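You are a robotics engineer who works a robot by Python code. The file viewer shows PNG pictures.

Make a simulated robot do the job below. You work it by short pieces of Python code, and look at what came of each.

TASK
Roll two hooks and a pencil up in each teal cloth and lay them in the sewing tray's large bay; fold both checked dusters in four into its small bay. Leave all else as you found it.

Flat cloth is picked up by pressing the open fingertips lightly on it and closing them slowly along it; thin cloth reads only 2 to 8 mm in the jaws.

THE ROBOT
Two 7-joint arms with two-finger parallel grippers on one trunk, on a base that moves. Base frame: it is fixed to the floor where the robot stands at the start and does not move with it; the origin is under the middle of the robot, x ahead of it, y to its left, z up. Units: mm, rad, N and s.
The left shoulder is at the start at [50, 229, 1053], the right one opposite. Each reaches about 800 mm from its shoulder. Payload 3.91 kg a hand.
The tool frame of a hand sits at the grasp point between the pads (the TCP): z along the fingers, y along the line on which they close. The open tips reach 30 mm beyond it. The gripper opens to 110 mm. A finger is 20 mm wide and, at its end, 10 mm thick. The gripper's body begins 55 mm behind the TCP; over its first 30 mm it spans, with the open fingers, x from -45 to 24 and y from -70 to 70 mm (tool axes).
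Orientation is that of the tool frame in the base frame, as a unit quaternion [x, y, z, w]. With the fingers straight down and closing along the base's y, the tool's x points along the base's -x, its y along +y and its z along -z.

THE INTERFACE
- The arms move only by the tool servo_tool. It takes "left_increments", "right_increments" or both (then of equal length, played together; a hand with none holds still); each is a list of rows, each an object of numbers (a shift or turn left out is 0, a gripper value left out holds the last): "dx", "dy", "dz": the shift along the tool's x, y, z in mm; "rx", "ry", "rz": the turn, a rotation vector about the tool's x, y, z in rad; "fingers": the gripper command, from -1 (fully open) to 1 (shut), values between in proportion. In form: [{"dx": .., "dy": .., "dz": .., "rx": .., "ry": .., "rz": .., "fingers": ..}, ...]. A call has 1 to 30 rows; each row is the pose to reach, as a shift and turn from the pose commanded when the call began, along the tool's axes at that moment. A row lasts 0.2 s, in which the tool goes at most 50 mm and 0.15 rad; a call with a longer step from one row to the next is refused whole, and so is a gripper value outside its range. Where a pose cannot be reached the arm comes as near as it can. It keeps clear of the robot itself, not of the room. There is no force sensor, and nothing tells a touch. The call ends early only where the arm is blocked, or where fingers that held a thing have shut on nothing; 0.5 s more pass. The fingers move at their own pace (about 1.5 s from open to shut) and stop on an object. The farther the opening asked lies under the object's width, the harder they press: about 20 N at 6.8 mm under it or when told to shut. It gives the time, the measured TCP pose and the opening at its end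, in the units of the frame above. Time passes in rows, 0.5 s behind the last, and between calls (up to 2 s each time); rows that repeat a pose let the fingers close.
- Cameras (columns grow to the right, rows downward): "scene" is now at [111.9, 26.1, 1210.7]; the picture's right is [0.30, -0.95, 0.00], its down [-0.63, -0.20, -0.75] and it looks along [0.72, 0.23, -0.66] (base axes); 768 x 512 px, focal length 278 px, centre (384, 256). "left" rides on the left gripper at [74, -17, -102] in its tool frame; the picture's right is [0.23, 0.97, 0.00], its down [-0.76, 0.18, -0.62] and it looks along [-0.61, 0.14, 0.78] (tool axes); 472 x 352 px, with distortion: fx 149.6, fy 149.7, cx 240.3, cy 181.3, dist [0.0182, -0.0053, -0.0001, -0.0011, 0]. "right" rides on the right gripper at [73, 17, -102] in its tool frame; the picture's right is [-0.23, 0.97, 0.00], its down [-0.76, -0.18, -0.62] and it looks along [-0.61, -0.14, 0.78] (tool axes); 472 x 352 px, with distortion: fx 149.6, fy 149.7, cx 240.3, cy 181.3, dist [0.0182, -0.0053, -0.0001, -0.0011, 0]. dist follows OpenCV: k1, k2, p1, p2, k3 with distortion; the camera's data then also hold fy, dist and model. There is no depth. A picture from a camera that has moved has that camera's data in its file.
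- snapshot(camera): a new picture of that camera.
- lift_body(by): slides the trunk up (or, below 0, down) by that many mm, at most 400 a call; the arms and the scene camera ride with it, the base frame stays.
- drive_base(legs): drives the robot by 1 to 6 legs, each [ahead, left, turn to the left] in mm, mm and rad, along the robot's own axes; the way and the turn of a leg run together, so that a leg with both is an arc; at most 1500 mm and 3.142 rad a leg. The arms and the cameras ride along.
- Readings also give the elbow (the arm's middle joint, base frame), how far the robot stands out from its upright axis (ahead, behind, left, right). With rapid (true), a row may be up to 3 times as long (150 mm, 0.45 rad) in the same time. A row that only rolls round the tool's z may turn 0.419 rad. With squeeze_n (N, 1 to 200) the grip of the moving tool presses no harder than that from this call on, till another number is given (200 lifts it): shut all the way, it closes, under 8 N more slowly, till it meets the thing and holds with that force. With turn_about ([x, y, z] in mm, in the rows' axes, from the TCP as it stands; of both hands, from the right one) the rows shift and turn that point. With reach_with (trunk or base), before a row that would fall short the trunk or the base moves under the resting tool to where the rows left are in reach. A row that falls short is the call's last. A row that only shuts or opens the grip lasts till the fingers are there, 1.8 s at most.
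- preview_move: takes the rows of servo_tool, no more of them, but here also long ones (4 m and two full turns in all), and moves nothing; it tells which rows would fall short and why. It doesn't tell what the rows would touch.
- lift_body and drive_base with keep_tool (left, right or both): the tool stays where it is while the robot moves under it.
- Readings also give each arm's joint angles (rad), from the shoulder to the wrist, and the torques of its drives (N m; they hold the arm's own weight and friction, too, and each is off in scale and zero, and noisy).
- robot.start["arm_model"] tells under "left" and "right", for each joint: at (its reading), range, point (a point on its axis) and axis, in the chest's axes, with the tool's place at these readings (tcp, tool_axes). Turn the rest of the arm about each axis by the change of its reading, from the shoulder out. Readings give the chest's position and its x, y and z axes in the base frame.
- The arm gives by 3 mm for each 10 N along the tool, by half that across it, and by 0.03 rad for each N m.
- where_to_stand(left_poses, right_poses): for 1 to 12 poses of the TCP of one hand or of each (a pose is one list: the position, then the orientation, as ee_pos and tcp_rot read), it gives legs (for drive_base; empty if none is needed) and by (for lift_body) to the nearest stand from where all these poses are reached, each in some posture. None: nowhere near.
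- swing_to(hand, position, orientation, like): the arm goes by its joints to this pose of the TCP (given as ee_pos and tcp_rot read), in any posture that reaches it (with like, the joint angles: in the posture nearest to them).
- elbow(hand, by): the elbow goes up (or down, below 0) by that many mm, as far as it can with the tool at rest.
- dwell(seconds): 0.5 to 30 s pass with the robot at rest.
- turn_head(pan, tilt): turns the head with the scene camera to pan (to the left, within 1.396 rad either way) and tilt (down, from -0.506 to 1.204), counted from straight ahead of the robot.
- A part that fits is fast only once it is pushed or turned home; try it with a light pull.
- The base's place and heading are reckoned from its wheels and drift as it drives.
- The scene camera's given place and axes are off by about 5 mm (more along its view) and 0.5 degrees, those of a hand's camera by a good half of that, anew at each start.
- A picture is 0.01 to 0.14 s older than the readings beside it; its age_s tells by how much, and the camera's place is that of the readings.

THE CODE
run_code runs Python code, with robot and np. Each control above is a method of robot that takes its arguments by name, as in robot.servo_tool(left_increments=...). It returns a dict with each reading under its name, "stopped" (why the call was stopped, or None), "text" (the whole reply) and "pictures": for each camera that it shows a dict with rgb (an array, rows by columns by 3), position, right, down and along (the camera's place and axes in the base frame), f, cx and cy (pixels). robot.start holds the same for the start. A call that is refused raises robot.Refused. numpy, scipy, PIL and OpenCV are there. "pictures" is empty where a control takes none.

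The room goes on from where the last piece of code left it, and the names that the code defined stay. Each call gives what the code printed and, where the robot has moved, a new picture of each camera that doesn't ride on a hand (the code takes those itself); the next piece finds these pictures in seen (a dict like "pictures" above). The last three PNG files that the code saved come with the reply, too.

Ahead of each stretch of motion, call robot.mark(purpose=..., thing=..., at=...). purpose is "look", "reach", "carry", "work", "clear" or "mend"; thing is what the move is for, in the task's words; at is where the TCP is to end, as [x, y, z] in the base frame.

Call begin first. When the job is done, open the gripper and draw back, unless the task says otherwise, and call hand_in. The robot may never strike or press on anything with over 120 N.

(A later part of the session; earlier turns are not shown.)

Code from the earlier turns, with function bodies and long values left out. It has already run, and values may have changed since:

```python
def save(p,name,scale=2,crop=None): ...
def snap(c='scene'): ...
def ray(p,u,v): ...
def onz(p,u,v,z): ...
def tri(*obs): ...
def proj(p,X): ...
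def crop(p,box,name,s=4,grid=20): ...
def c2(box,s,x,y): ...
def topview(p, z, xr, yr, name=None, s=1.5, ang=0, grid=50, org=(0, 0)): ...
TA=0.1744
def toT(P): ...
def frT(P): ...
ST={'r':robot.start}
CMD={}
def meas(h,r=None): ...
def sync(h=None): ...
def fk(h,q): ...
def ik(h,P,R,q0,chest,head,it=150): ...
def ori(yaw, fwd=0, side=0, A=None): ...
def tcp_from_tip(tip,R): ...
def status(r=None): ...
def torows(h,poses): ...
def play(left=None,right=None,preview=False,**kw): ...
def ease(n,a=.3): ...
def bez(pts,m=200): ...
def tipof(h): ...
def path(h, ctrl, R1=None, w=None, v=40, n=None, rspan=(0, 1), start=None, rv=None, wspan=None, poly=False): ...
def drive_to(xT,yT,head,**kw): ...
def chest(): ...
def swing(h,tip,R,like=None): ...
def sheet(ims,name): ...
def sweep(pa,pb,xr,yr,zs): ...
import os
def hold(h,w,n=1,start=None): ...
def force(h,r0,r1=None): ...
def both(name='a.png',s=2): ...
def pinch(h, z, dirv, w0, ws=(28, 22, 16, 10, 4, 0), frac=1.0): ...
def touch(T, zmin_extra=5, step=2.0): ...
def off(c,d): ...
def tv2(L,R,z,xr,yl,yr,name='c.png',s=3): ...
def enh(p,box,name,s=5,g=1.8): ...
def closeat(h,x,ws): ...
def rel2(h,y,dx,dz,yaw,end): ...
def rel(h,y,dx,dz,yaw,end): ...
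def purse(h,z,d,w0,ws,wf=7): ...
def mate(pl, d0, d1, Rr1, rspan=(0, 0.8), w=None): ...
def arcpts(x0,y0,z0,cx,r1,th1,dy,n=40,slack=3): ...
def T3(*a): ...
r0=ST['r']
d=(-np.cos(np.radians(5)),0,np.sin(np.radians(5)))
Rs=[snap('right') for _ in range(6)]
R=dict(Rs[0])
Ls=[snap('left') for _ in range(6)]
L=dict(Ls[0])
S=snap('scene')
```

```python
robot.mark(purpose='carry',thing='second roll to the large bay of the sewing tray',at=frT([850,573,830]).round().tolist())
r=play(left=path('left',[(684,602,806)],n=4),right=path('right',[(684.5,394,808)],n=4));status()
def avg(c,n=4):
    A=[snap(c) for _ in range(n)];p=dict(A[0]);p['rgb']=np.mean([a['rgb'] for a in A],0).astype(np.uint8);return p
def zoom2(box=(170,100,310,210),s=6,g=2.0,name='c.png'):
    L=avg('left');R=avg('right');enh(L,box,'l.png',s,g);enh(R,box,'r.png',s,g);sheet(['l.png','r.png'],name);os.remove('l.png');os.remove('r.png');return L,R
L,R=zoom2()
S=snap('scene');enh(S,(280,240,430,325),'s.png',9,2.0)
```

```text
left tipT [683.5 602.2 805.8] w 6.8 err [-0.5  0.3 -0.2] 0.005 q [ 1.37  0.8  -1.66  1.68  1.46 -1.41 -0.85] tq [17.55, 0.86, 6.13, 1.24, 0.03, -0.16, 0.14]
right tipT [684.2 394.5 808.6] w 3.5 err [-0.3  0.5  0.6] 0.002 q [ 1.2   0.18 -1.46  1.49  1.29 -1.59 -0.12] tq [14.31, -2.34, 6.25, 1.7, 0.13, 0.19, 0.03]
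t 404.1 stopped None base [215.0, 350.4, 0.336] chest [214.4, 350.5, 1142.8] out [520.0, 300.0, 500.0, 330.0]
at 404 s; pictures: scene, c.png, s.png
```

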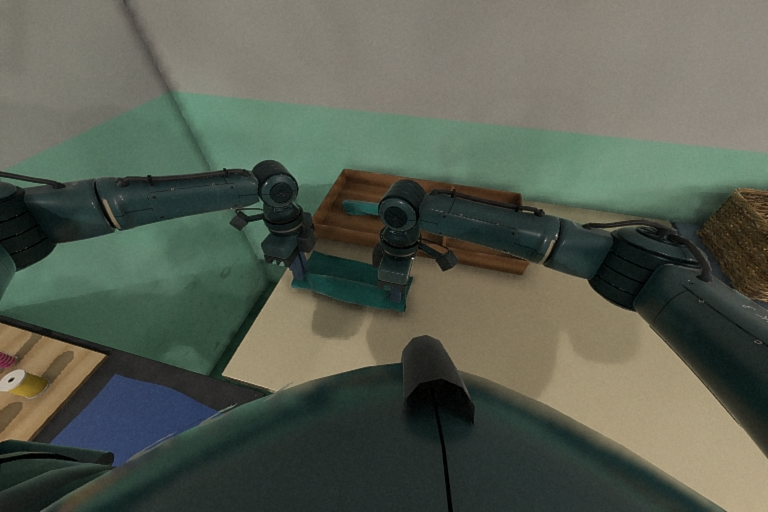

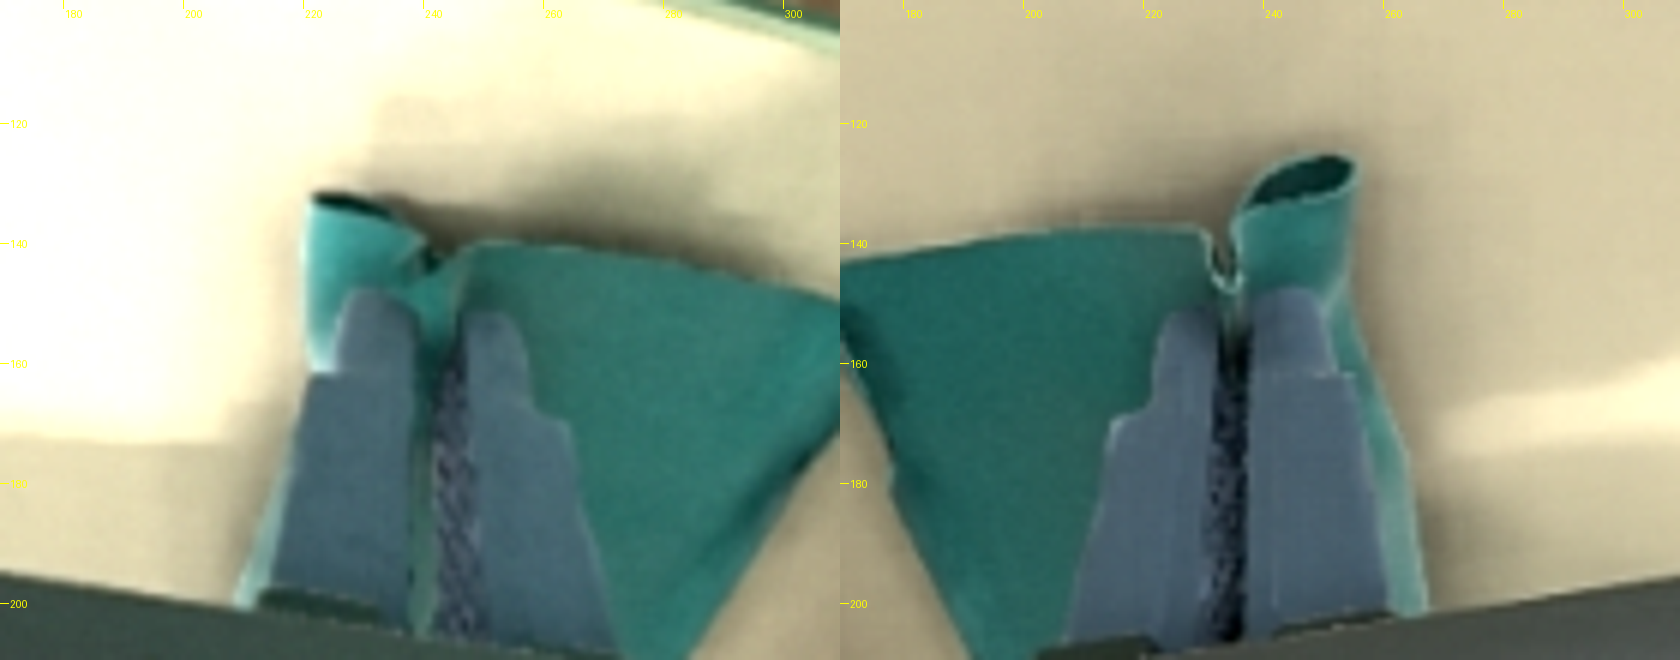

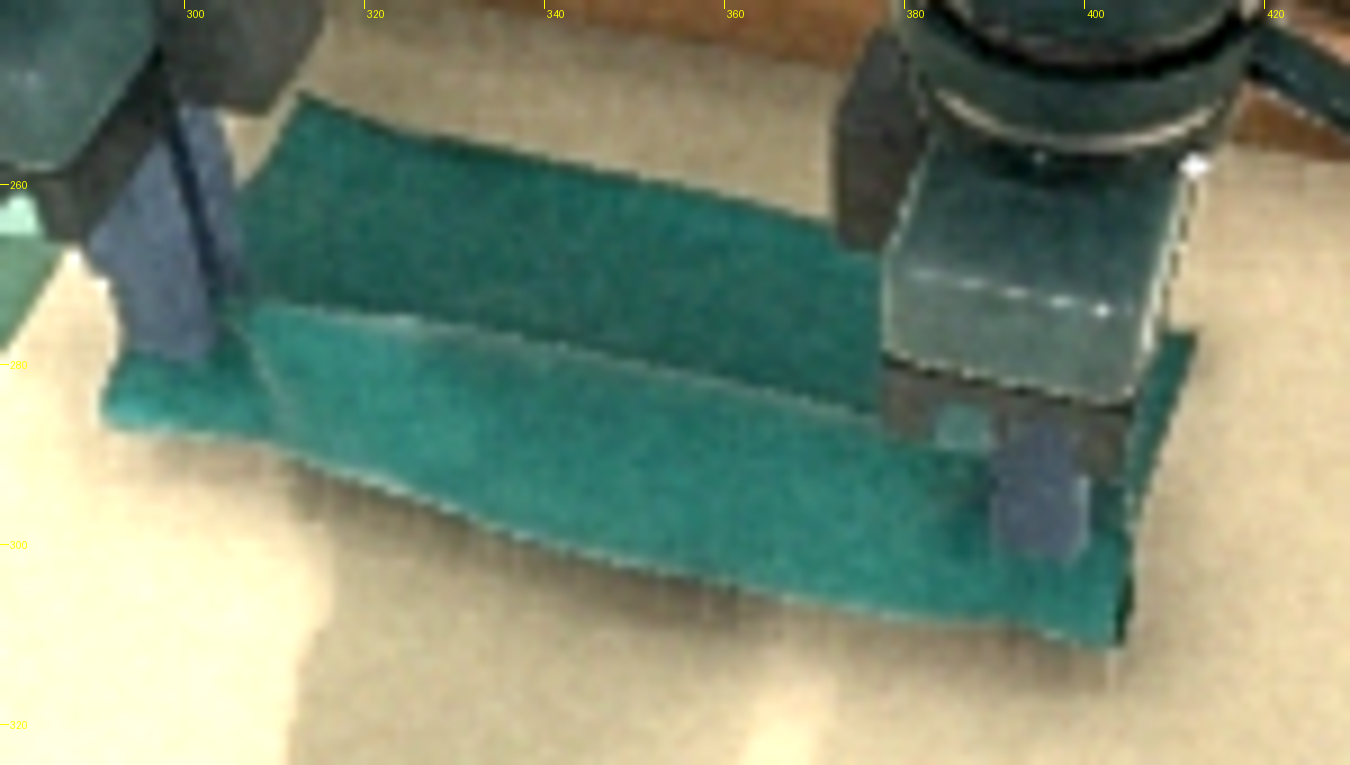

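```python
for y in (366,372):
    print(y,[ (x,np.round(proj(R,np.array([frT([x,y,788])]))[0],1).tolist()) for x in (665,675,685,695,705)])
for y in (623,):
    print(y,[ (x,np.round(proj(L,np.array([frT([x,y,786])]))[0],1).tolist()) for x in (665,675,685,695,705)])
enh(R,(205,112,275,172),'r.png',13,2.4);enh(L,(205,112,275,172),'l.png',13,2.0);sheet(['l.png','r.png'],'c.png');os.remove('l.png');os.remove('r.png')
print(toT(tri((S,404,311),(R,254.5,127))[0]),tri((S,404,311),(R,254.5,127))[1]);print(toT(tri((S,291,285.5),(L,221.5,132))[0]))
```

```text
366 [(665, [250.7, 118.2]), (675, [240.9, 120.9]), (685, [231.2, 123.5]), (695, [221.6, 126.1]), (705, [212.0, 128.7])]
372 [(665, [251.8, 124.3]), (675, [242.2, 126.8]), (685, [232.8, 129.4]), (695, [223.4, 131.9]), (705, [214.0, 134.3])]
623 [(665, [228.9, 126.4]), (675, [238.5, 128.9]), (685, [248.0, 131.4]), (695, [257.3, 133.9]), (705, [266.6, 136.3])]
[663.40054439 368.47805593 801.4       ] [2.1, 2.1]
[661.98882077 617.50047869 796.        ]
at 404 s; pictures: c.png
```

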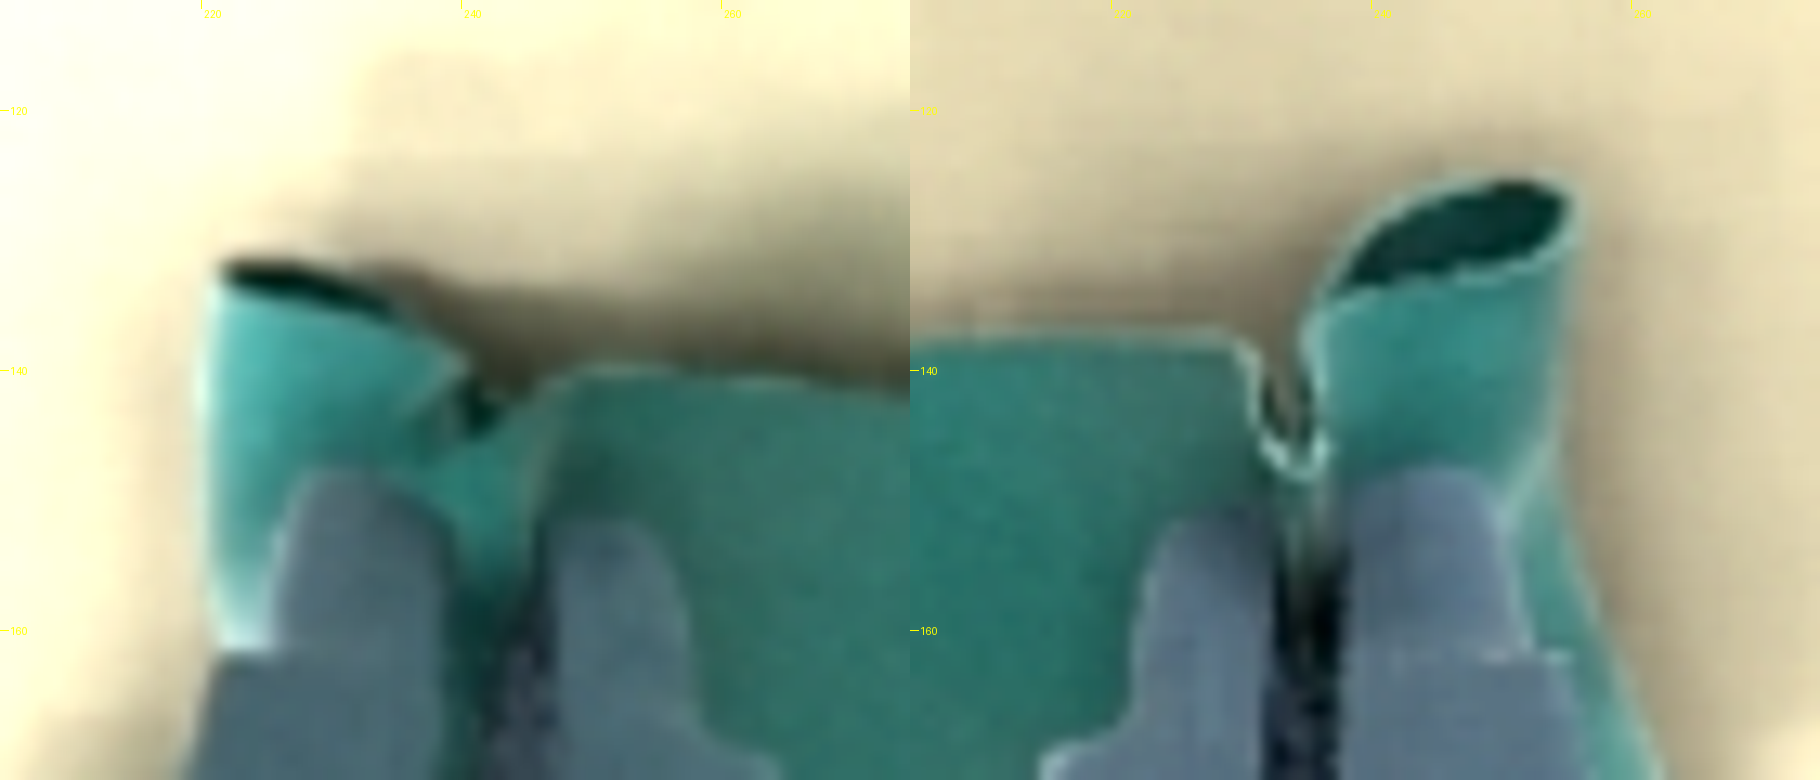

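```python
r=play(left=path('left',[(684,602,826)],n=3),right=path('right',[(685,394,828)],n=3));status()
L,R=zoom2((195,100,285,180),10,2.2)
S=snap('scene');enh(S,(280,240,430,325),'s.png',9,2.0)
```

```text
left tipT [683.7 602.3 825.7] w 6.8 err [-0.4  0.4 -0.3] 0.004 q [ 1.41  0.81 -1.67  1.7   1.5  -1.44 -0.84] tq [17.12, 0.01, 6.44, 0.48, 0.05, -0.17, 0.04]
right tipT [685.3 394.4 828.4] w 3.5 err [0.3 0.4 0.4] 0.002 q [ 1.23  0.19 -1.44  1.51  1.31 -1.62 -0.11] tq [13.53, -1.52, 6.46, 1.92, 0.06, 0.23, 0.07]
t 405.2 stopped None base [215.0, 350.4, 0.336] chest [214.4, 350.5, 1143.2] out [520.0, 300.0, 510.0, 330.0]
at 405 s; pictures: scene, c.png, s.png
```

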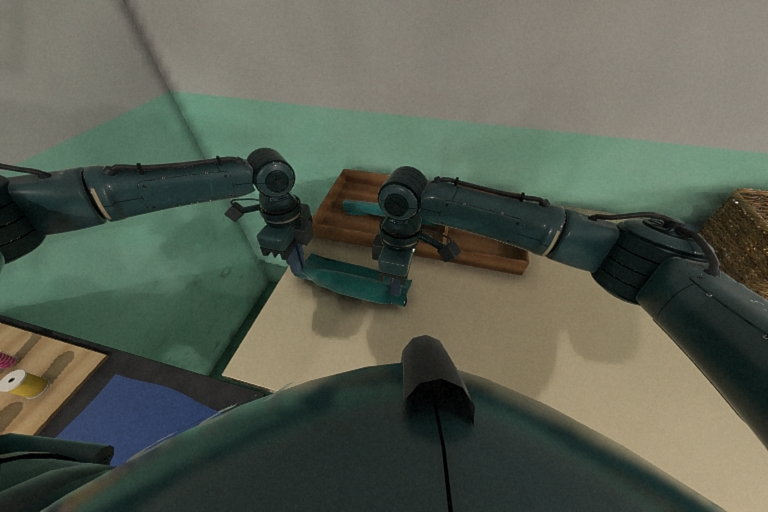

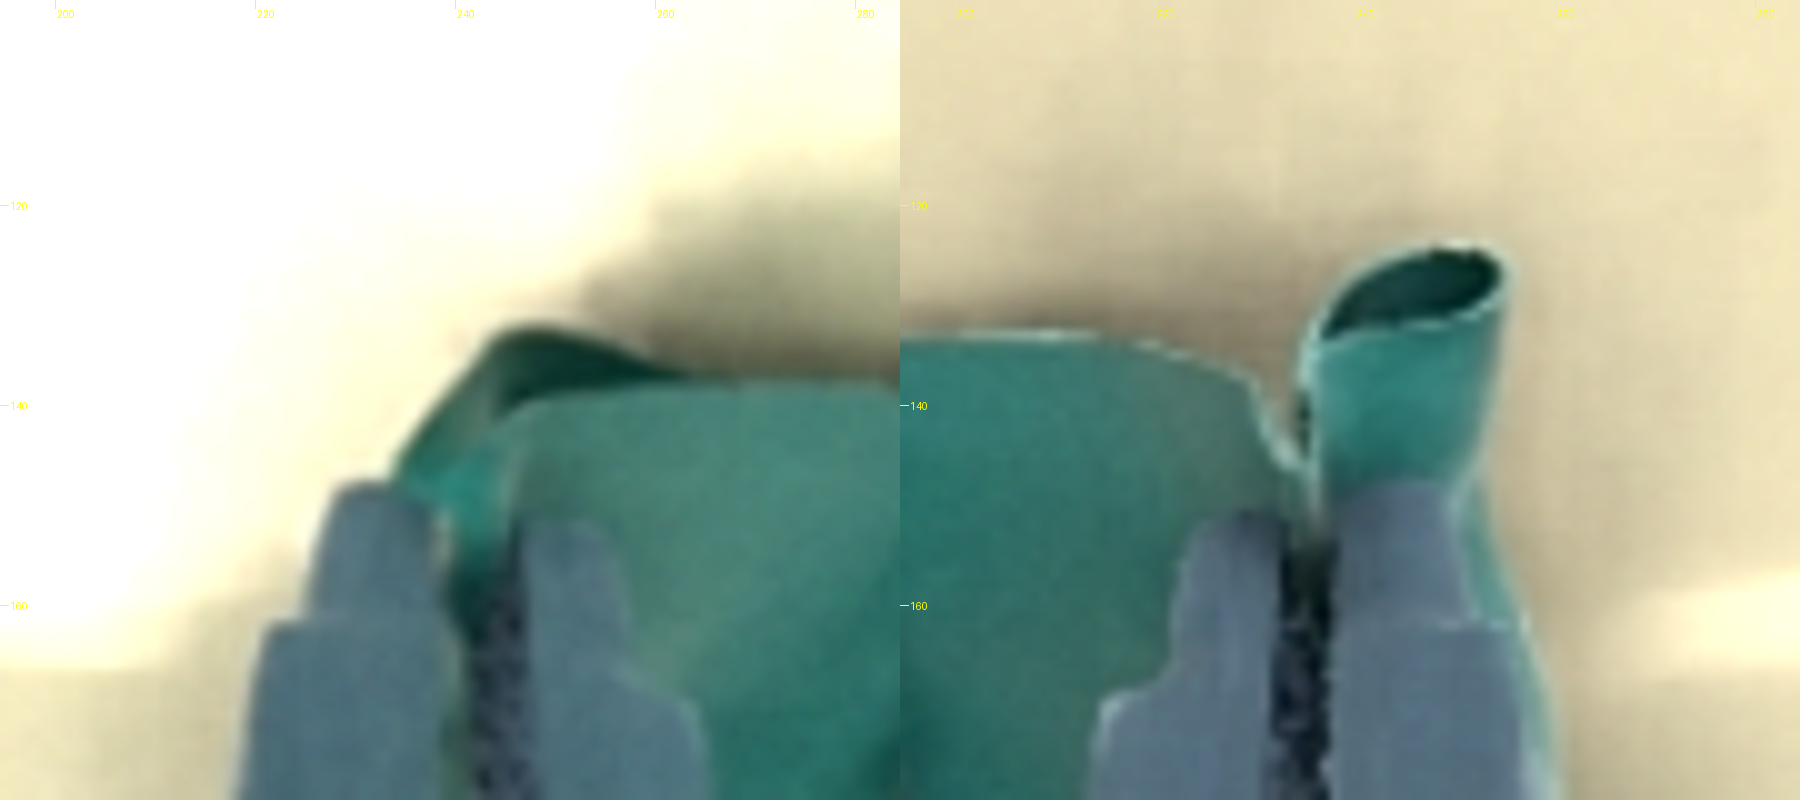

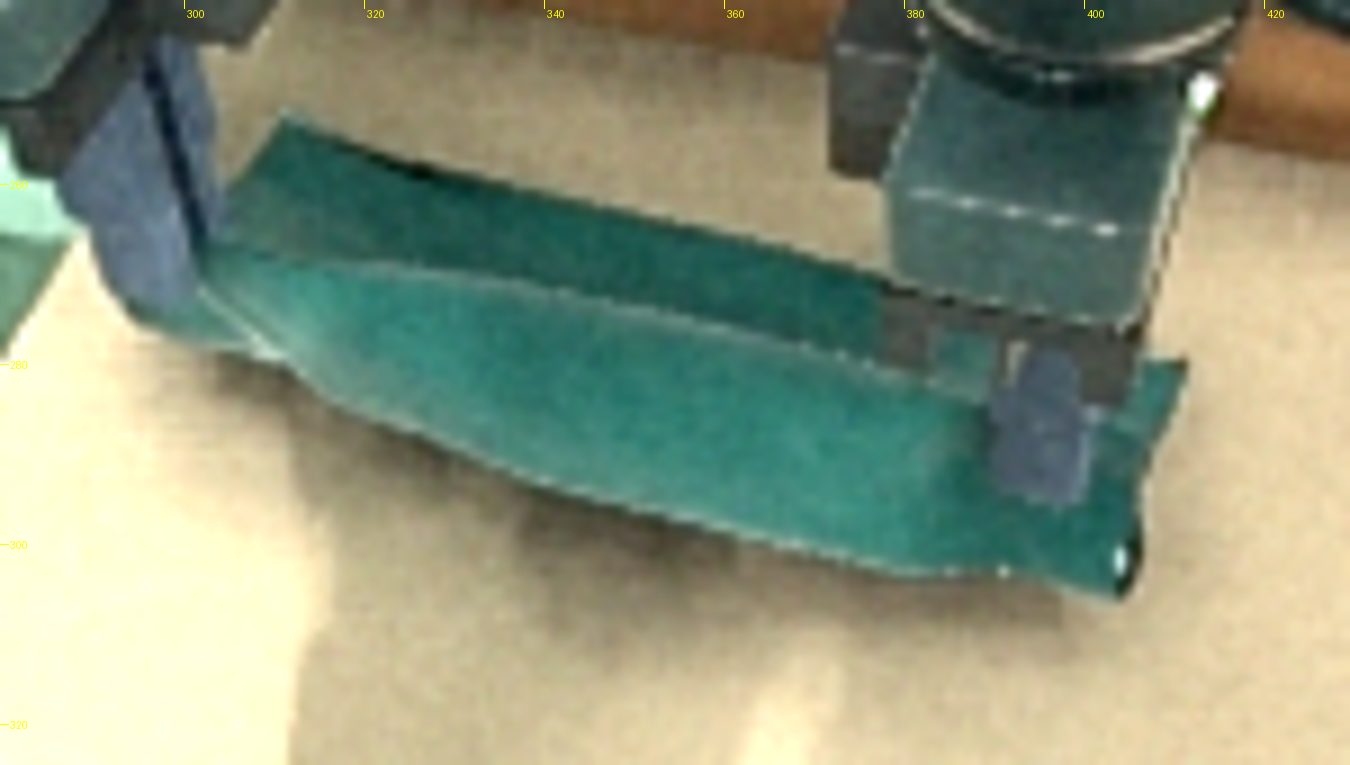

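```python
def ony(p,u,v,y):
    o,d=ray(p,u,v);o=toT(o);d=toT(d);t=(y-o[1])/d[1];return (o+t*d).round(1)
for uv in [(234,147),(240,139),(244,133.5),(248,132),(255,134),(262,137)]:
    print(uv,ony(L,*uv,617),ony(L,*uv,622))
print(toT(tri((S,294,275.5),(L,246,132.5))[0]),tri((S,294,275.5),(L,246,132.5))[1])
L,R=both('a.png',2)
enh(L,(190,100,340,215),'l.png',9,2.2)
topview(S,800,(620,800),(340,660),'t.png',4,ang=TA,grid=20)
```

```text
(234, 147) [675.2 617.  835.9] [675.4 622.  846.3]
(240, 139) [678.9 617.  815. ] [678.8 622.  827.2]
(244, 133.5) [681.8 617.  797.5] [681.5 622.  811.1]
(248, 132) [686.  617.  789.8] [685.4 622.  804.1]
(255, 134) [694.3 617.  790.4] [692.9 622.  804.6]
(262, 137) [702.5 617.  794. ] [700.5 622.  807.9]
[685.05543145 619.32571062 802.8       ] [1.9, 1.9]
at 405 s; pictures: a.png, l.png, t.png
```

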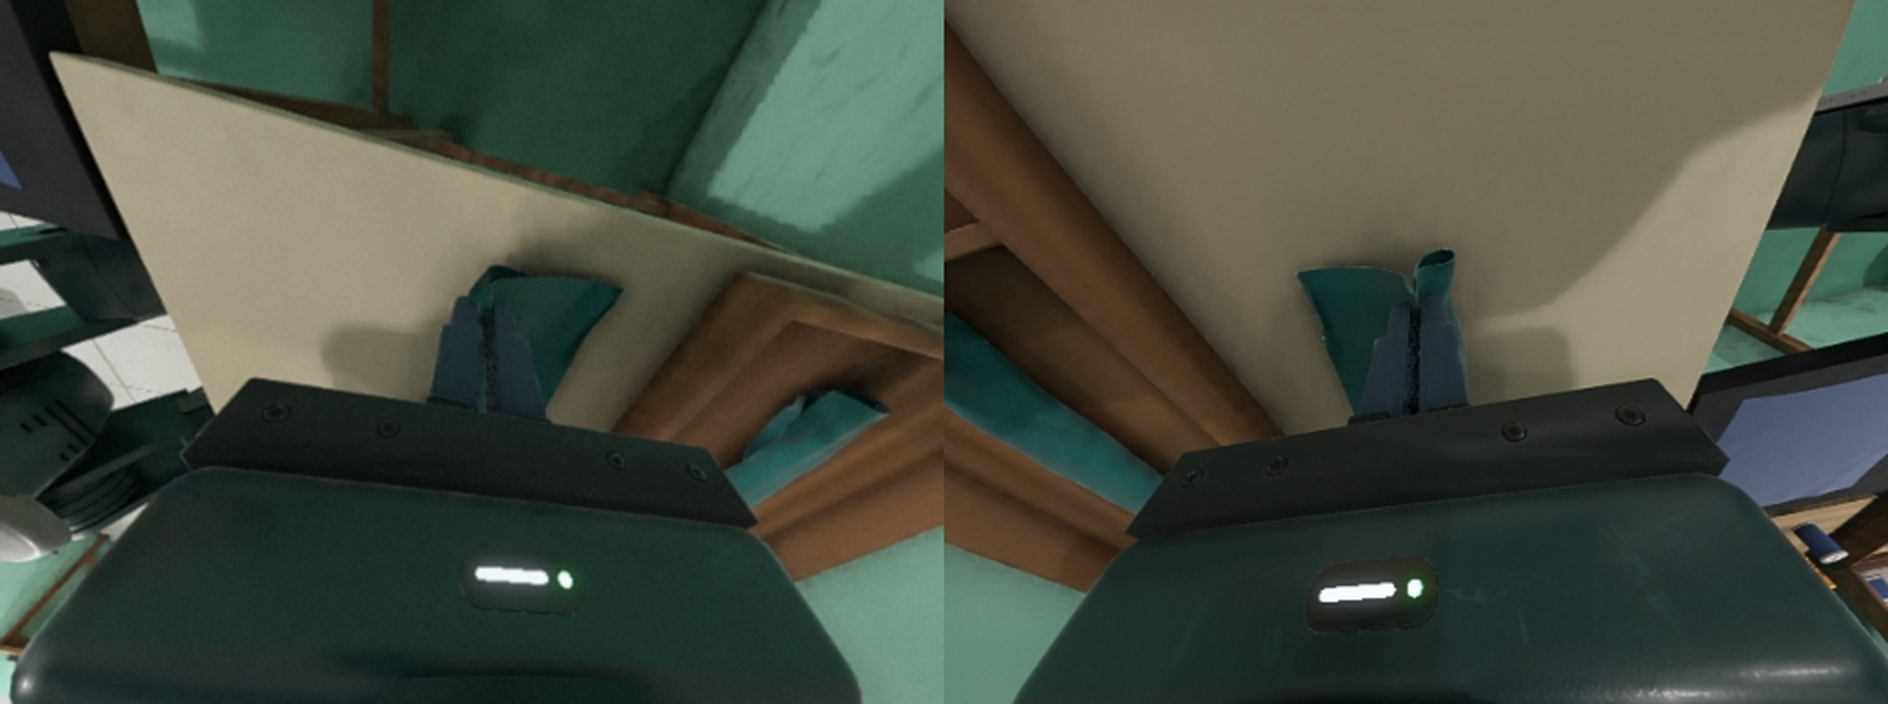

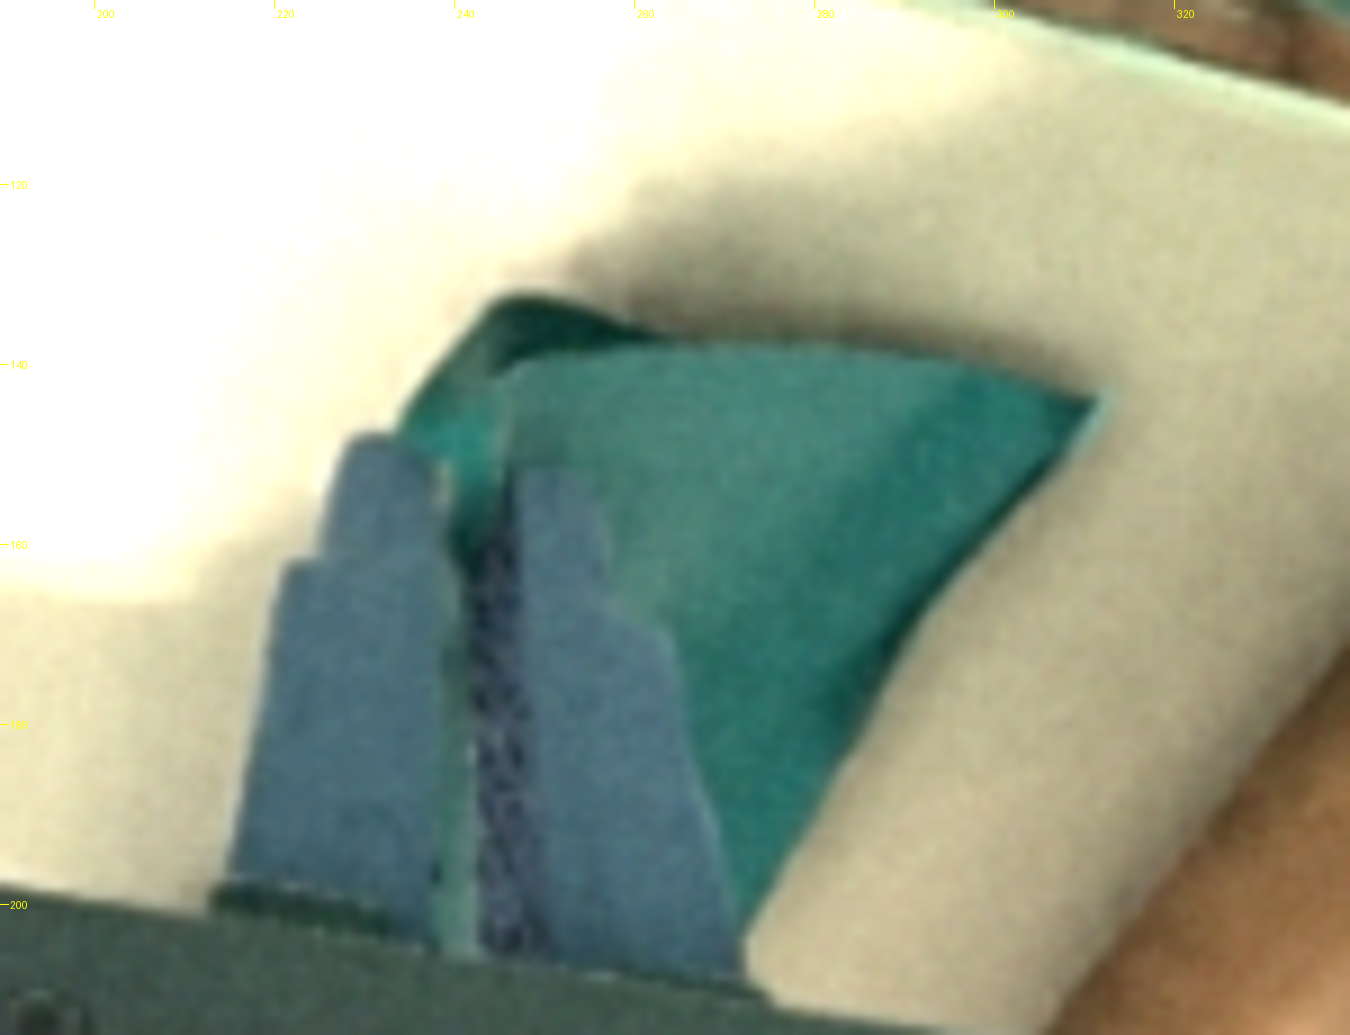

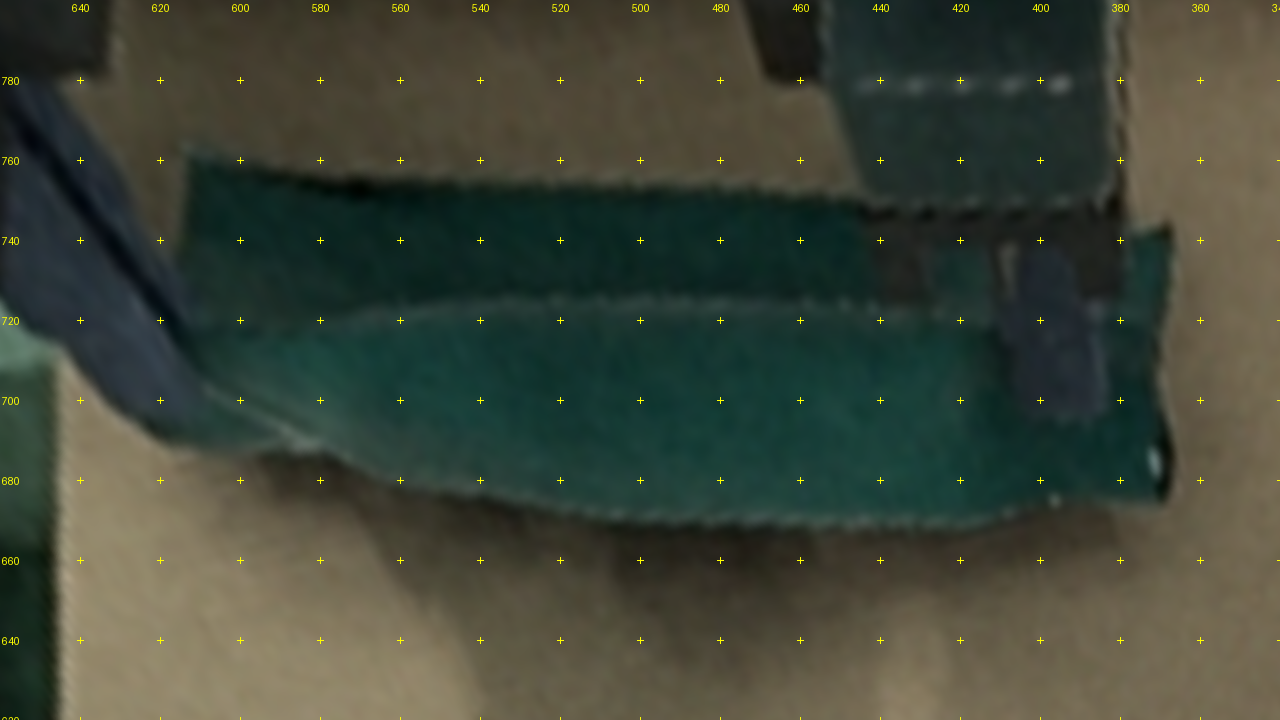

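```python
robot.mark(purpose='mend',thing='left end of the second roll, whose lower layer slipped out of the grip',at=frT([714,602,812]).round().tolist())
pl=path('left',[(684,602,806),(692,602,798),(695.5,602,784)],poly=True,n=7);pr=path('right',[(688,394,808),(691,394,793)],poly=True,n=7)
r0=ST['r'];r=play(left=pl,right=pr);status();print(force('left',r0))
L,R=zoom2((185,100,305,190),7,2.2)
S=snap('scene');topview(S,795,(620,820),(340,660),'t.png',4,ang=TA,grid=20)
```

```text
left tipT [695.5 602.  783.7] w 6.8 err [-0.1  0.  -0.3] 0.005 q [ 1.34  0.76 -1.68  1.59  1.45 -1.37 -0.88] tq [17.45, 0.45, 5.81, 1.55, -0.08, -0.06, 0.14]
right tipT [690.6 394.5 793.3] w 3.5 err [-0.4  0.5  0.3] 0.002 q [ 1.18  0.18 -1.47  1.45  1.27 -1.56 -0.16] tq [13.85, -2.3, 5.8, 1.97, -0.04, 0.35, 0.03]
t 407.1 stopped None base [215.0, 350.5, 0.336] chest [214.4, 350.6, 1143.2] out [540.0, 300.0, 490.0, 320.0]
[ 0.3 -0.1 -1.3]
at 408 s; pictures: scene, c.png, t.png
```

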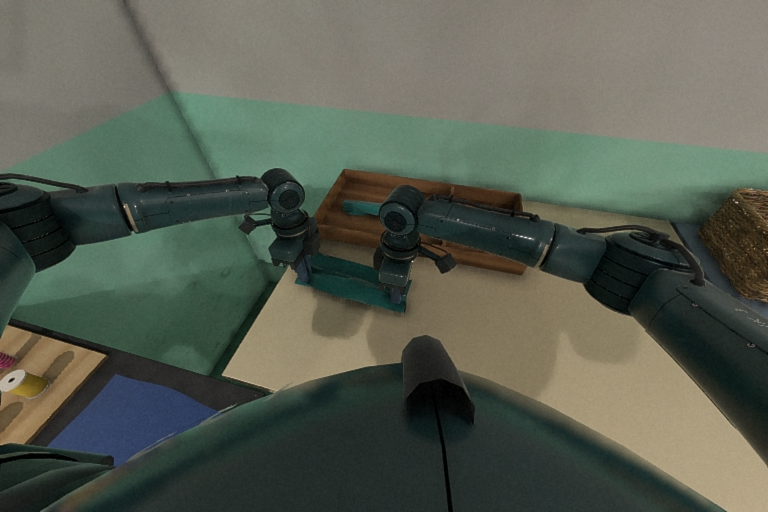

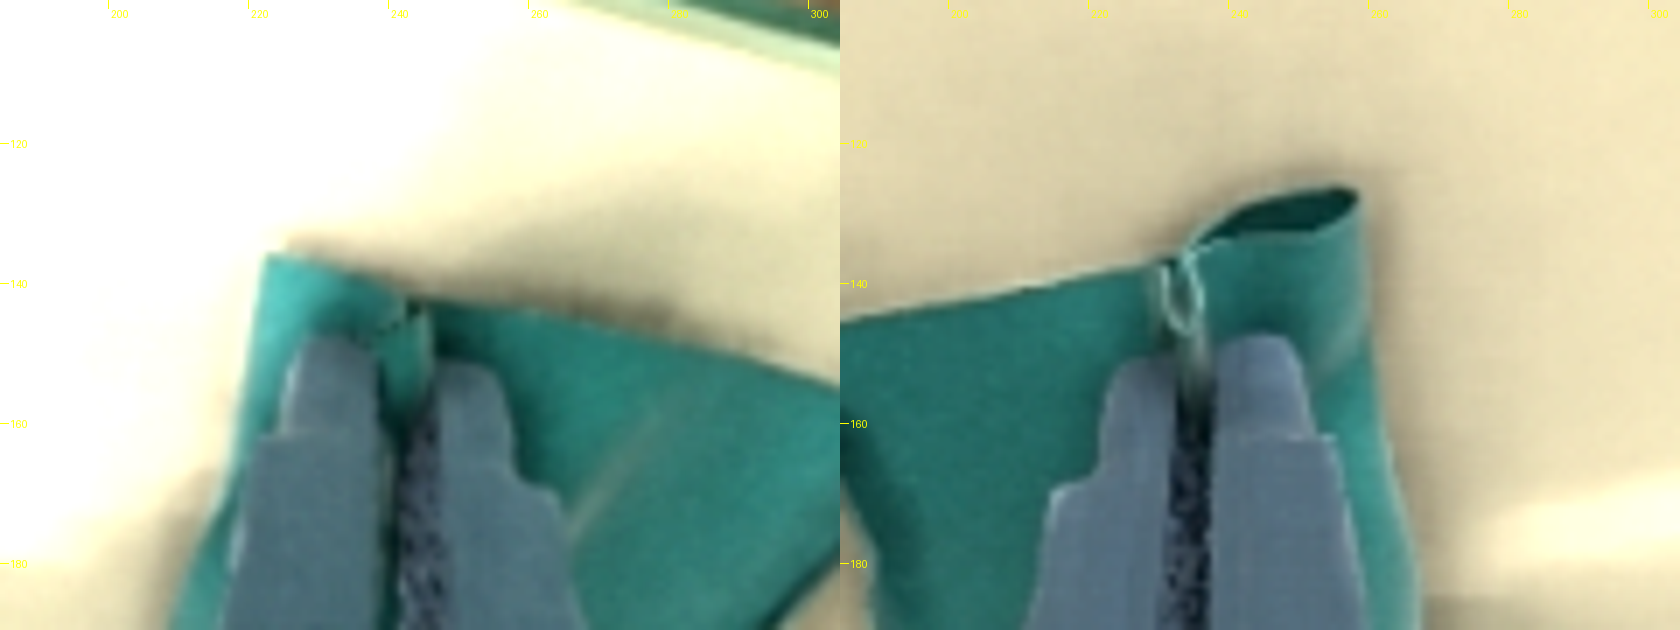

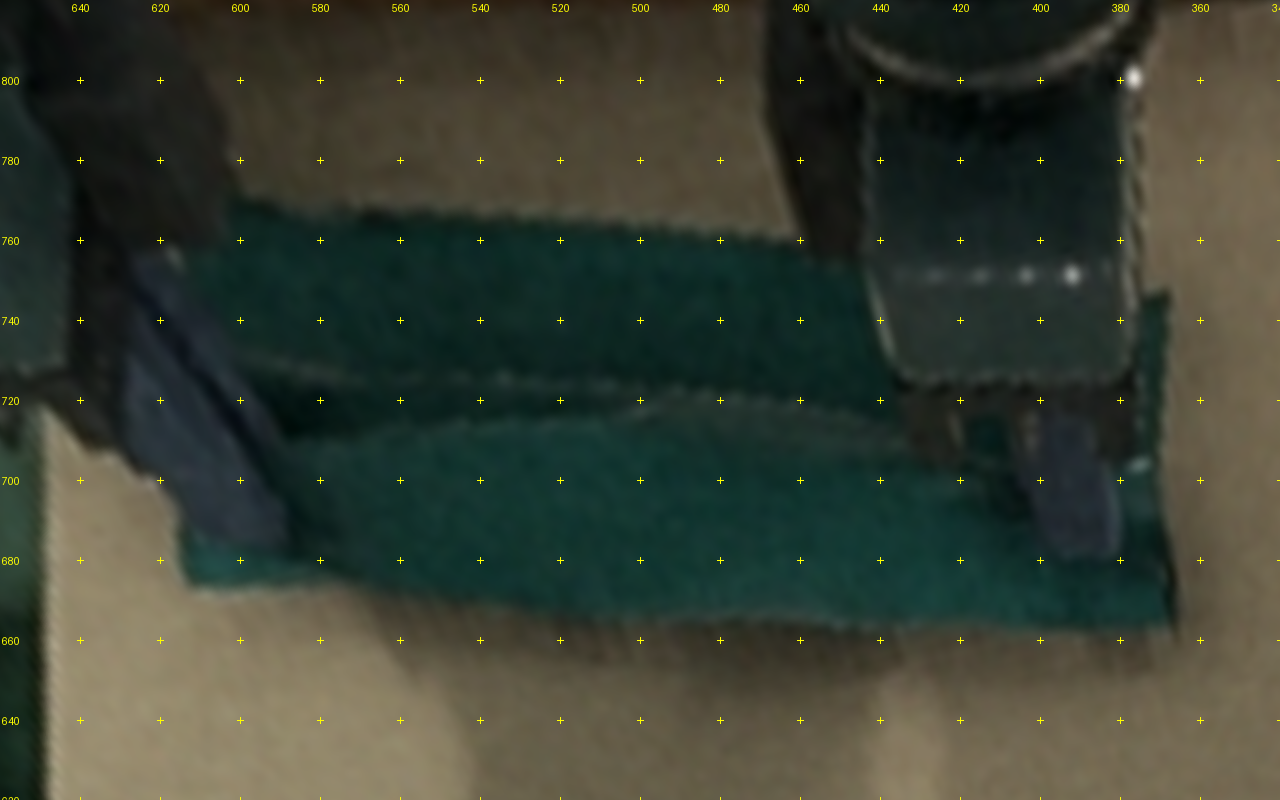

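```python
Rl=CMD['left'][1];pl=[]
for w in (12,20,28,35,42,42):
    t=np.array([692+w/2*np.cos(np.radians(5)),602,783.4-w/2*np.sin(np.radians(5))]);pl.append((tcp_from_tip(frT(t),Rl),Rl,w))
r0=ST['r'];r=play(left=pl);status();print(force('left',r0))
L,R=zoom2((185,100,305,190),7,2.2)
topview(L,787,(640,820),(540,660),'l.png',6,ang=TA,grid=20)
S=snap('scene');topview(S,795,(620,820),(340,660),'t.png',4,ang=TA,grid=20)
```

```text
left tipT [713.3 601.3 783.2] w 41.2 err [ 0.3 -0.6  1.6] 0.008 q [ 1.34  0.71 -1.67  1.51  1.46 -1.37 -0.92] tq [16.48, 0.15, 4.72, 0.66, -0.12, 0.09, 0.17]
right tipT [690.5 394.4 793.5] w 3.5 err [-0.6  0.4  0.5] 0.002 q [ 1.18  0.18 -1.47  1.45  1.27 -1.56 -0.16] tq [14.23, -1.92, 5.42, 2.05, 0.07, 0.23, -0.02]
t 409.1 stopped None base [215.0, 350.5, 0.336] chest [214.2, 350.3, 1143.3] out [550.0, 300.0, 480.0, 320.0]
[ 0.5 -0.1 -3.8]
at 409 s; pictures: scene, c.png, l.png, t.png
```

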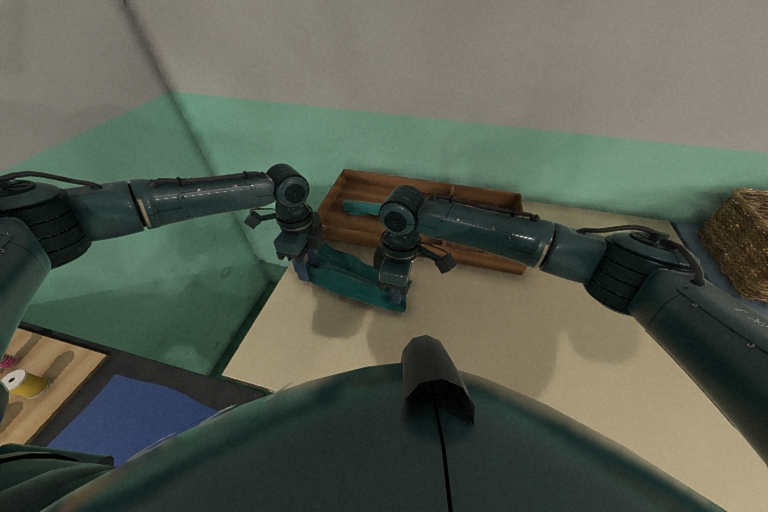

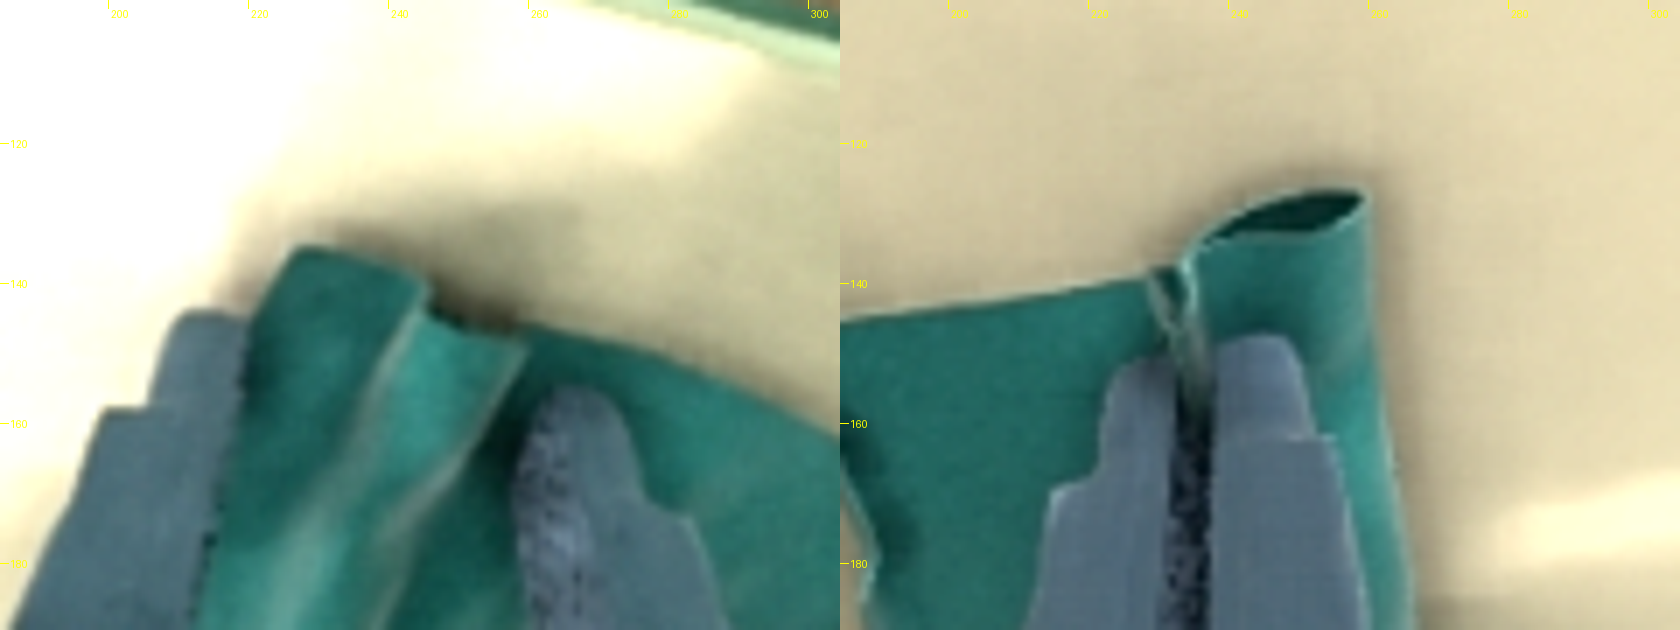

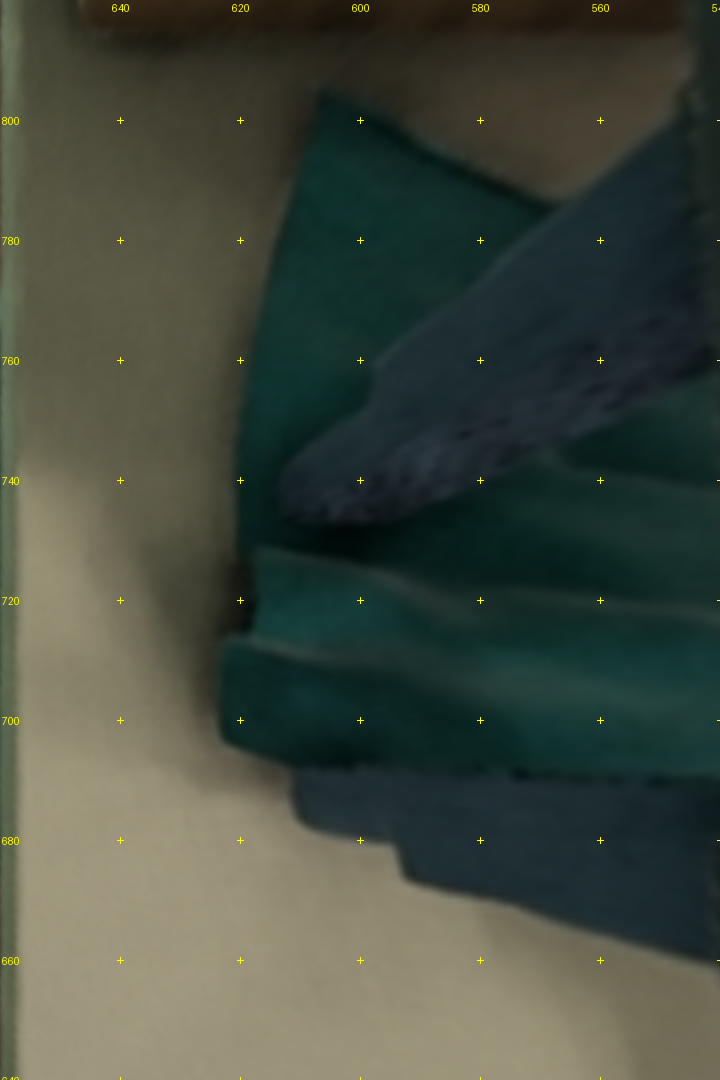

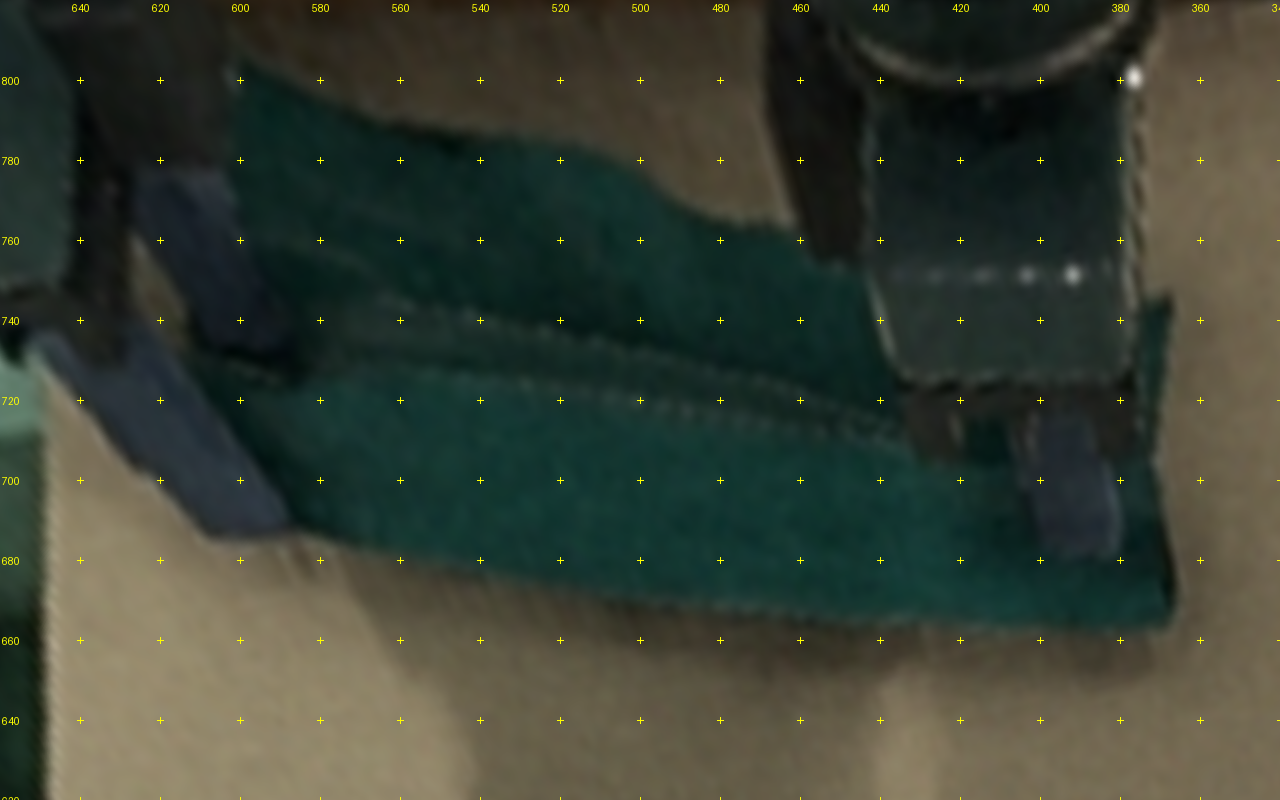

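```python
def farfix(xf,zf,y,w,tilt,yaw=90):
    R=ori(yaw,tilt);a=np.radians(tilt);t=np.array([xf-w/2*np.cos(a),y,zf-w/2*np.sin(a)]);return (tcp_from_tip(frT(t),R),R)
pl=[farfix(733.8,779.8,602,w,t)+(w,) for w,t in ((47,-5),(53,-4),(53,-1),(53,2),(53,3))]
r0=ST['r'];r=play(left=pl);status();print(force('left',r0))
L,R=zoom2((185,100,305,190),7,2.2)
```

```text
left tipT [707.6 601.9 780.7] w 53.2 err [ 0.3 -0.1  2.3] 0.0 q [ 1.32  0.8  -1.68  1.66  1.32 -1.26 -0.82] tq [13.41, 0.94, 4.8, 1.36, 0.01, 0.31, 0.07]
right tipT [690.4 394.3 793.7] w 3.5 err [-0.7  0.3  0.7] 0.002 q [ 1.18  0.18 -1.47  1.45  1.27 -1.56 -0.16] tq [13.67, -2.53, 5.95, 2.1, 0.0, 0.28, 0.1]
t 410.4 stopped None base [215.0, 350.5, 0.336] chest [214.0, 350.2, 1143.3] out [530.0, 300.0, 500.0, 320.0]
[ 0.  -1.1 -2.4]
at 410 s; pictures: scene, c.png
```

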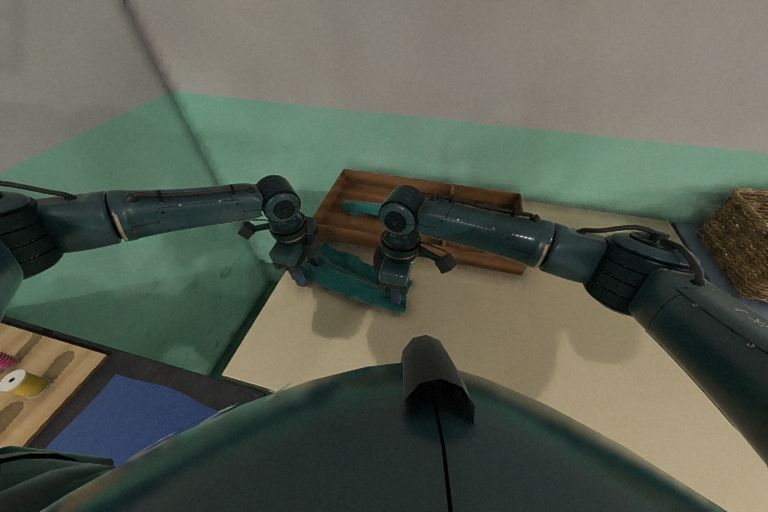

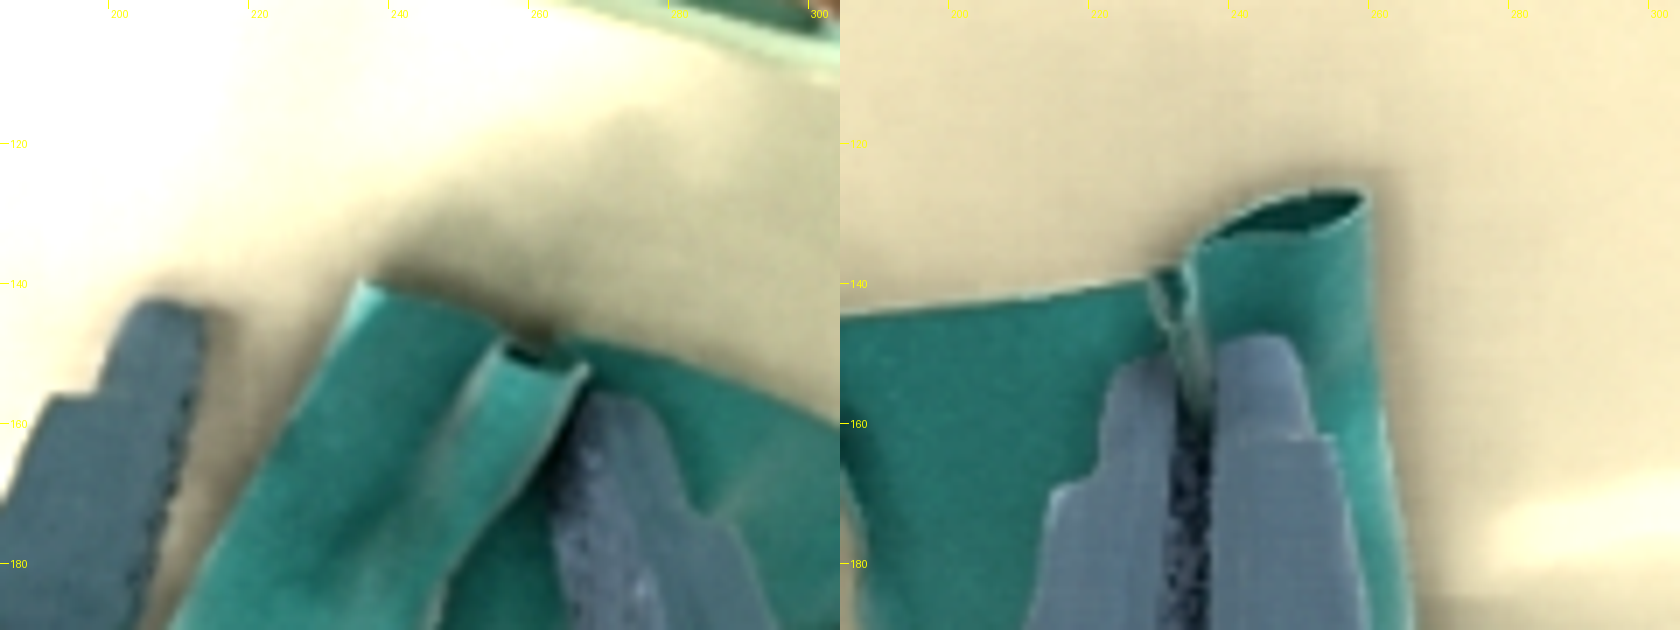

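```python
pl=[farfix(733.8,z,602,max(w,9),t)+(w,) for w,t,z in ((45,3,779.8),(38,4,779.8),(31,4.5,779.7),(25,5,779.5),(19,5,779.2),(13,5,779),(0,5,779),(0,5,779))]
r0=ST['r'];r=play(left=pl,squeeze_n=10);status();print(force('left',r0))
L,R=zoom2((195,110,285,180),10,2.2)
S=snap('scene');topview(S,795,(620,820),(340,660),'t.png',4,ang=TA,grid=20)
```

```text
left tipT [728.  602.1 780.3] w 21.5 err [-1.1 -0.1  1.7] 0.009 q [ 1.33  0.76 -1.69  1.6   1.32 -1.24 -0.83] tq [16.88, 0.87, 5.4, 0.44, -0.56, 0.52, 0.1]
right tipT [690.6 394.2 793.7] w 3.5 err [-0.5  0.2  0.7] 0.002 q [ 1.18  0.18 -1.47  1.45  1.27 -1.56 -0.16] tq [14.38, -2.62, 6.06, 2.18, 0.02, 0.24, 0.0]
t 412.5 stopped None base [215.0, 350.5, 0.334] chest [214.0, 350.2, 1143.3] out [550.0, 300.0, 490.0, 320.0]
[2.6 1.  2.1]
at 413 s; pictures: scene, c.png, t.png
```

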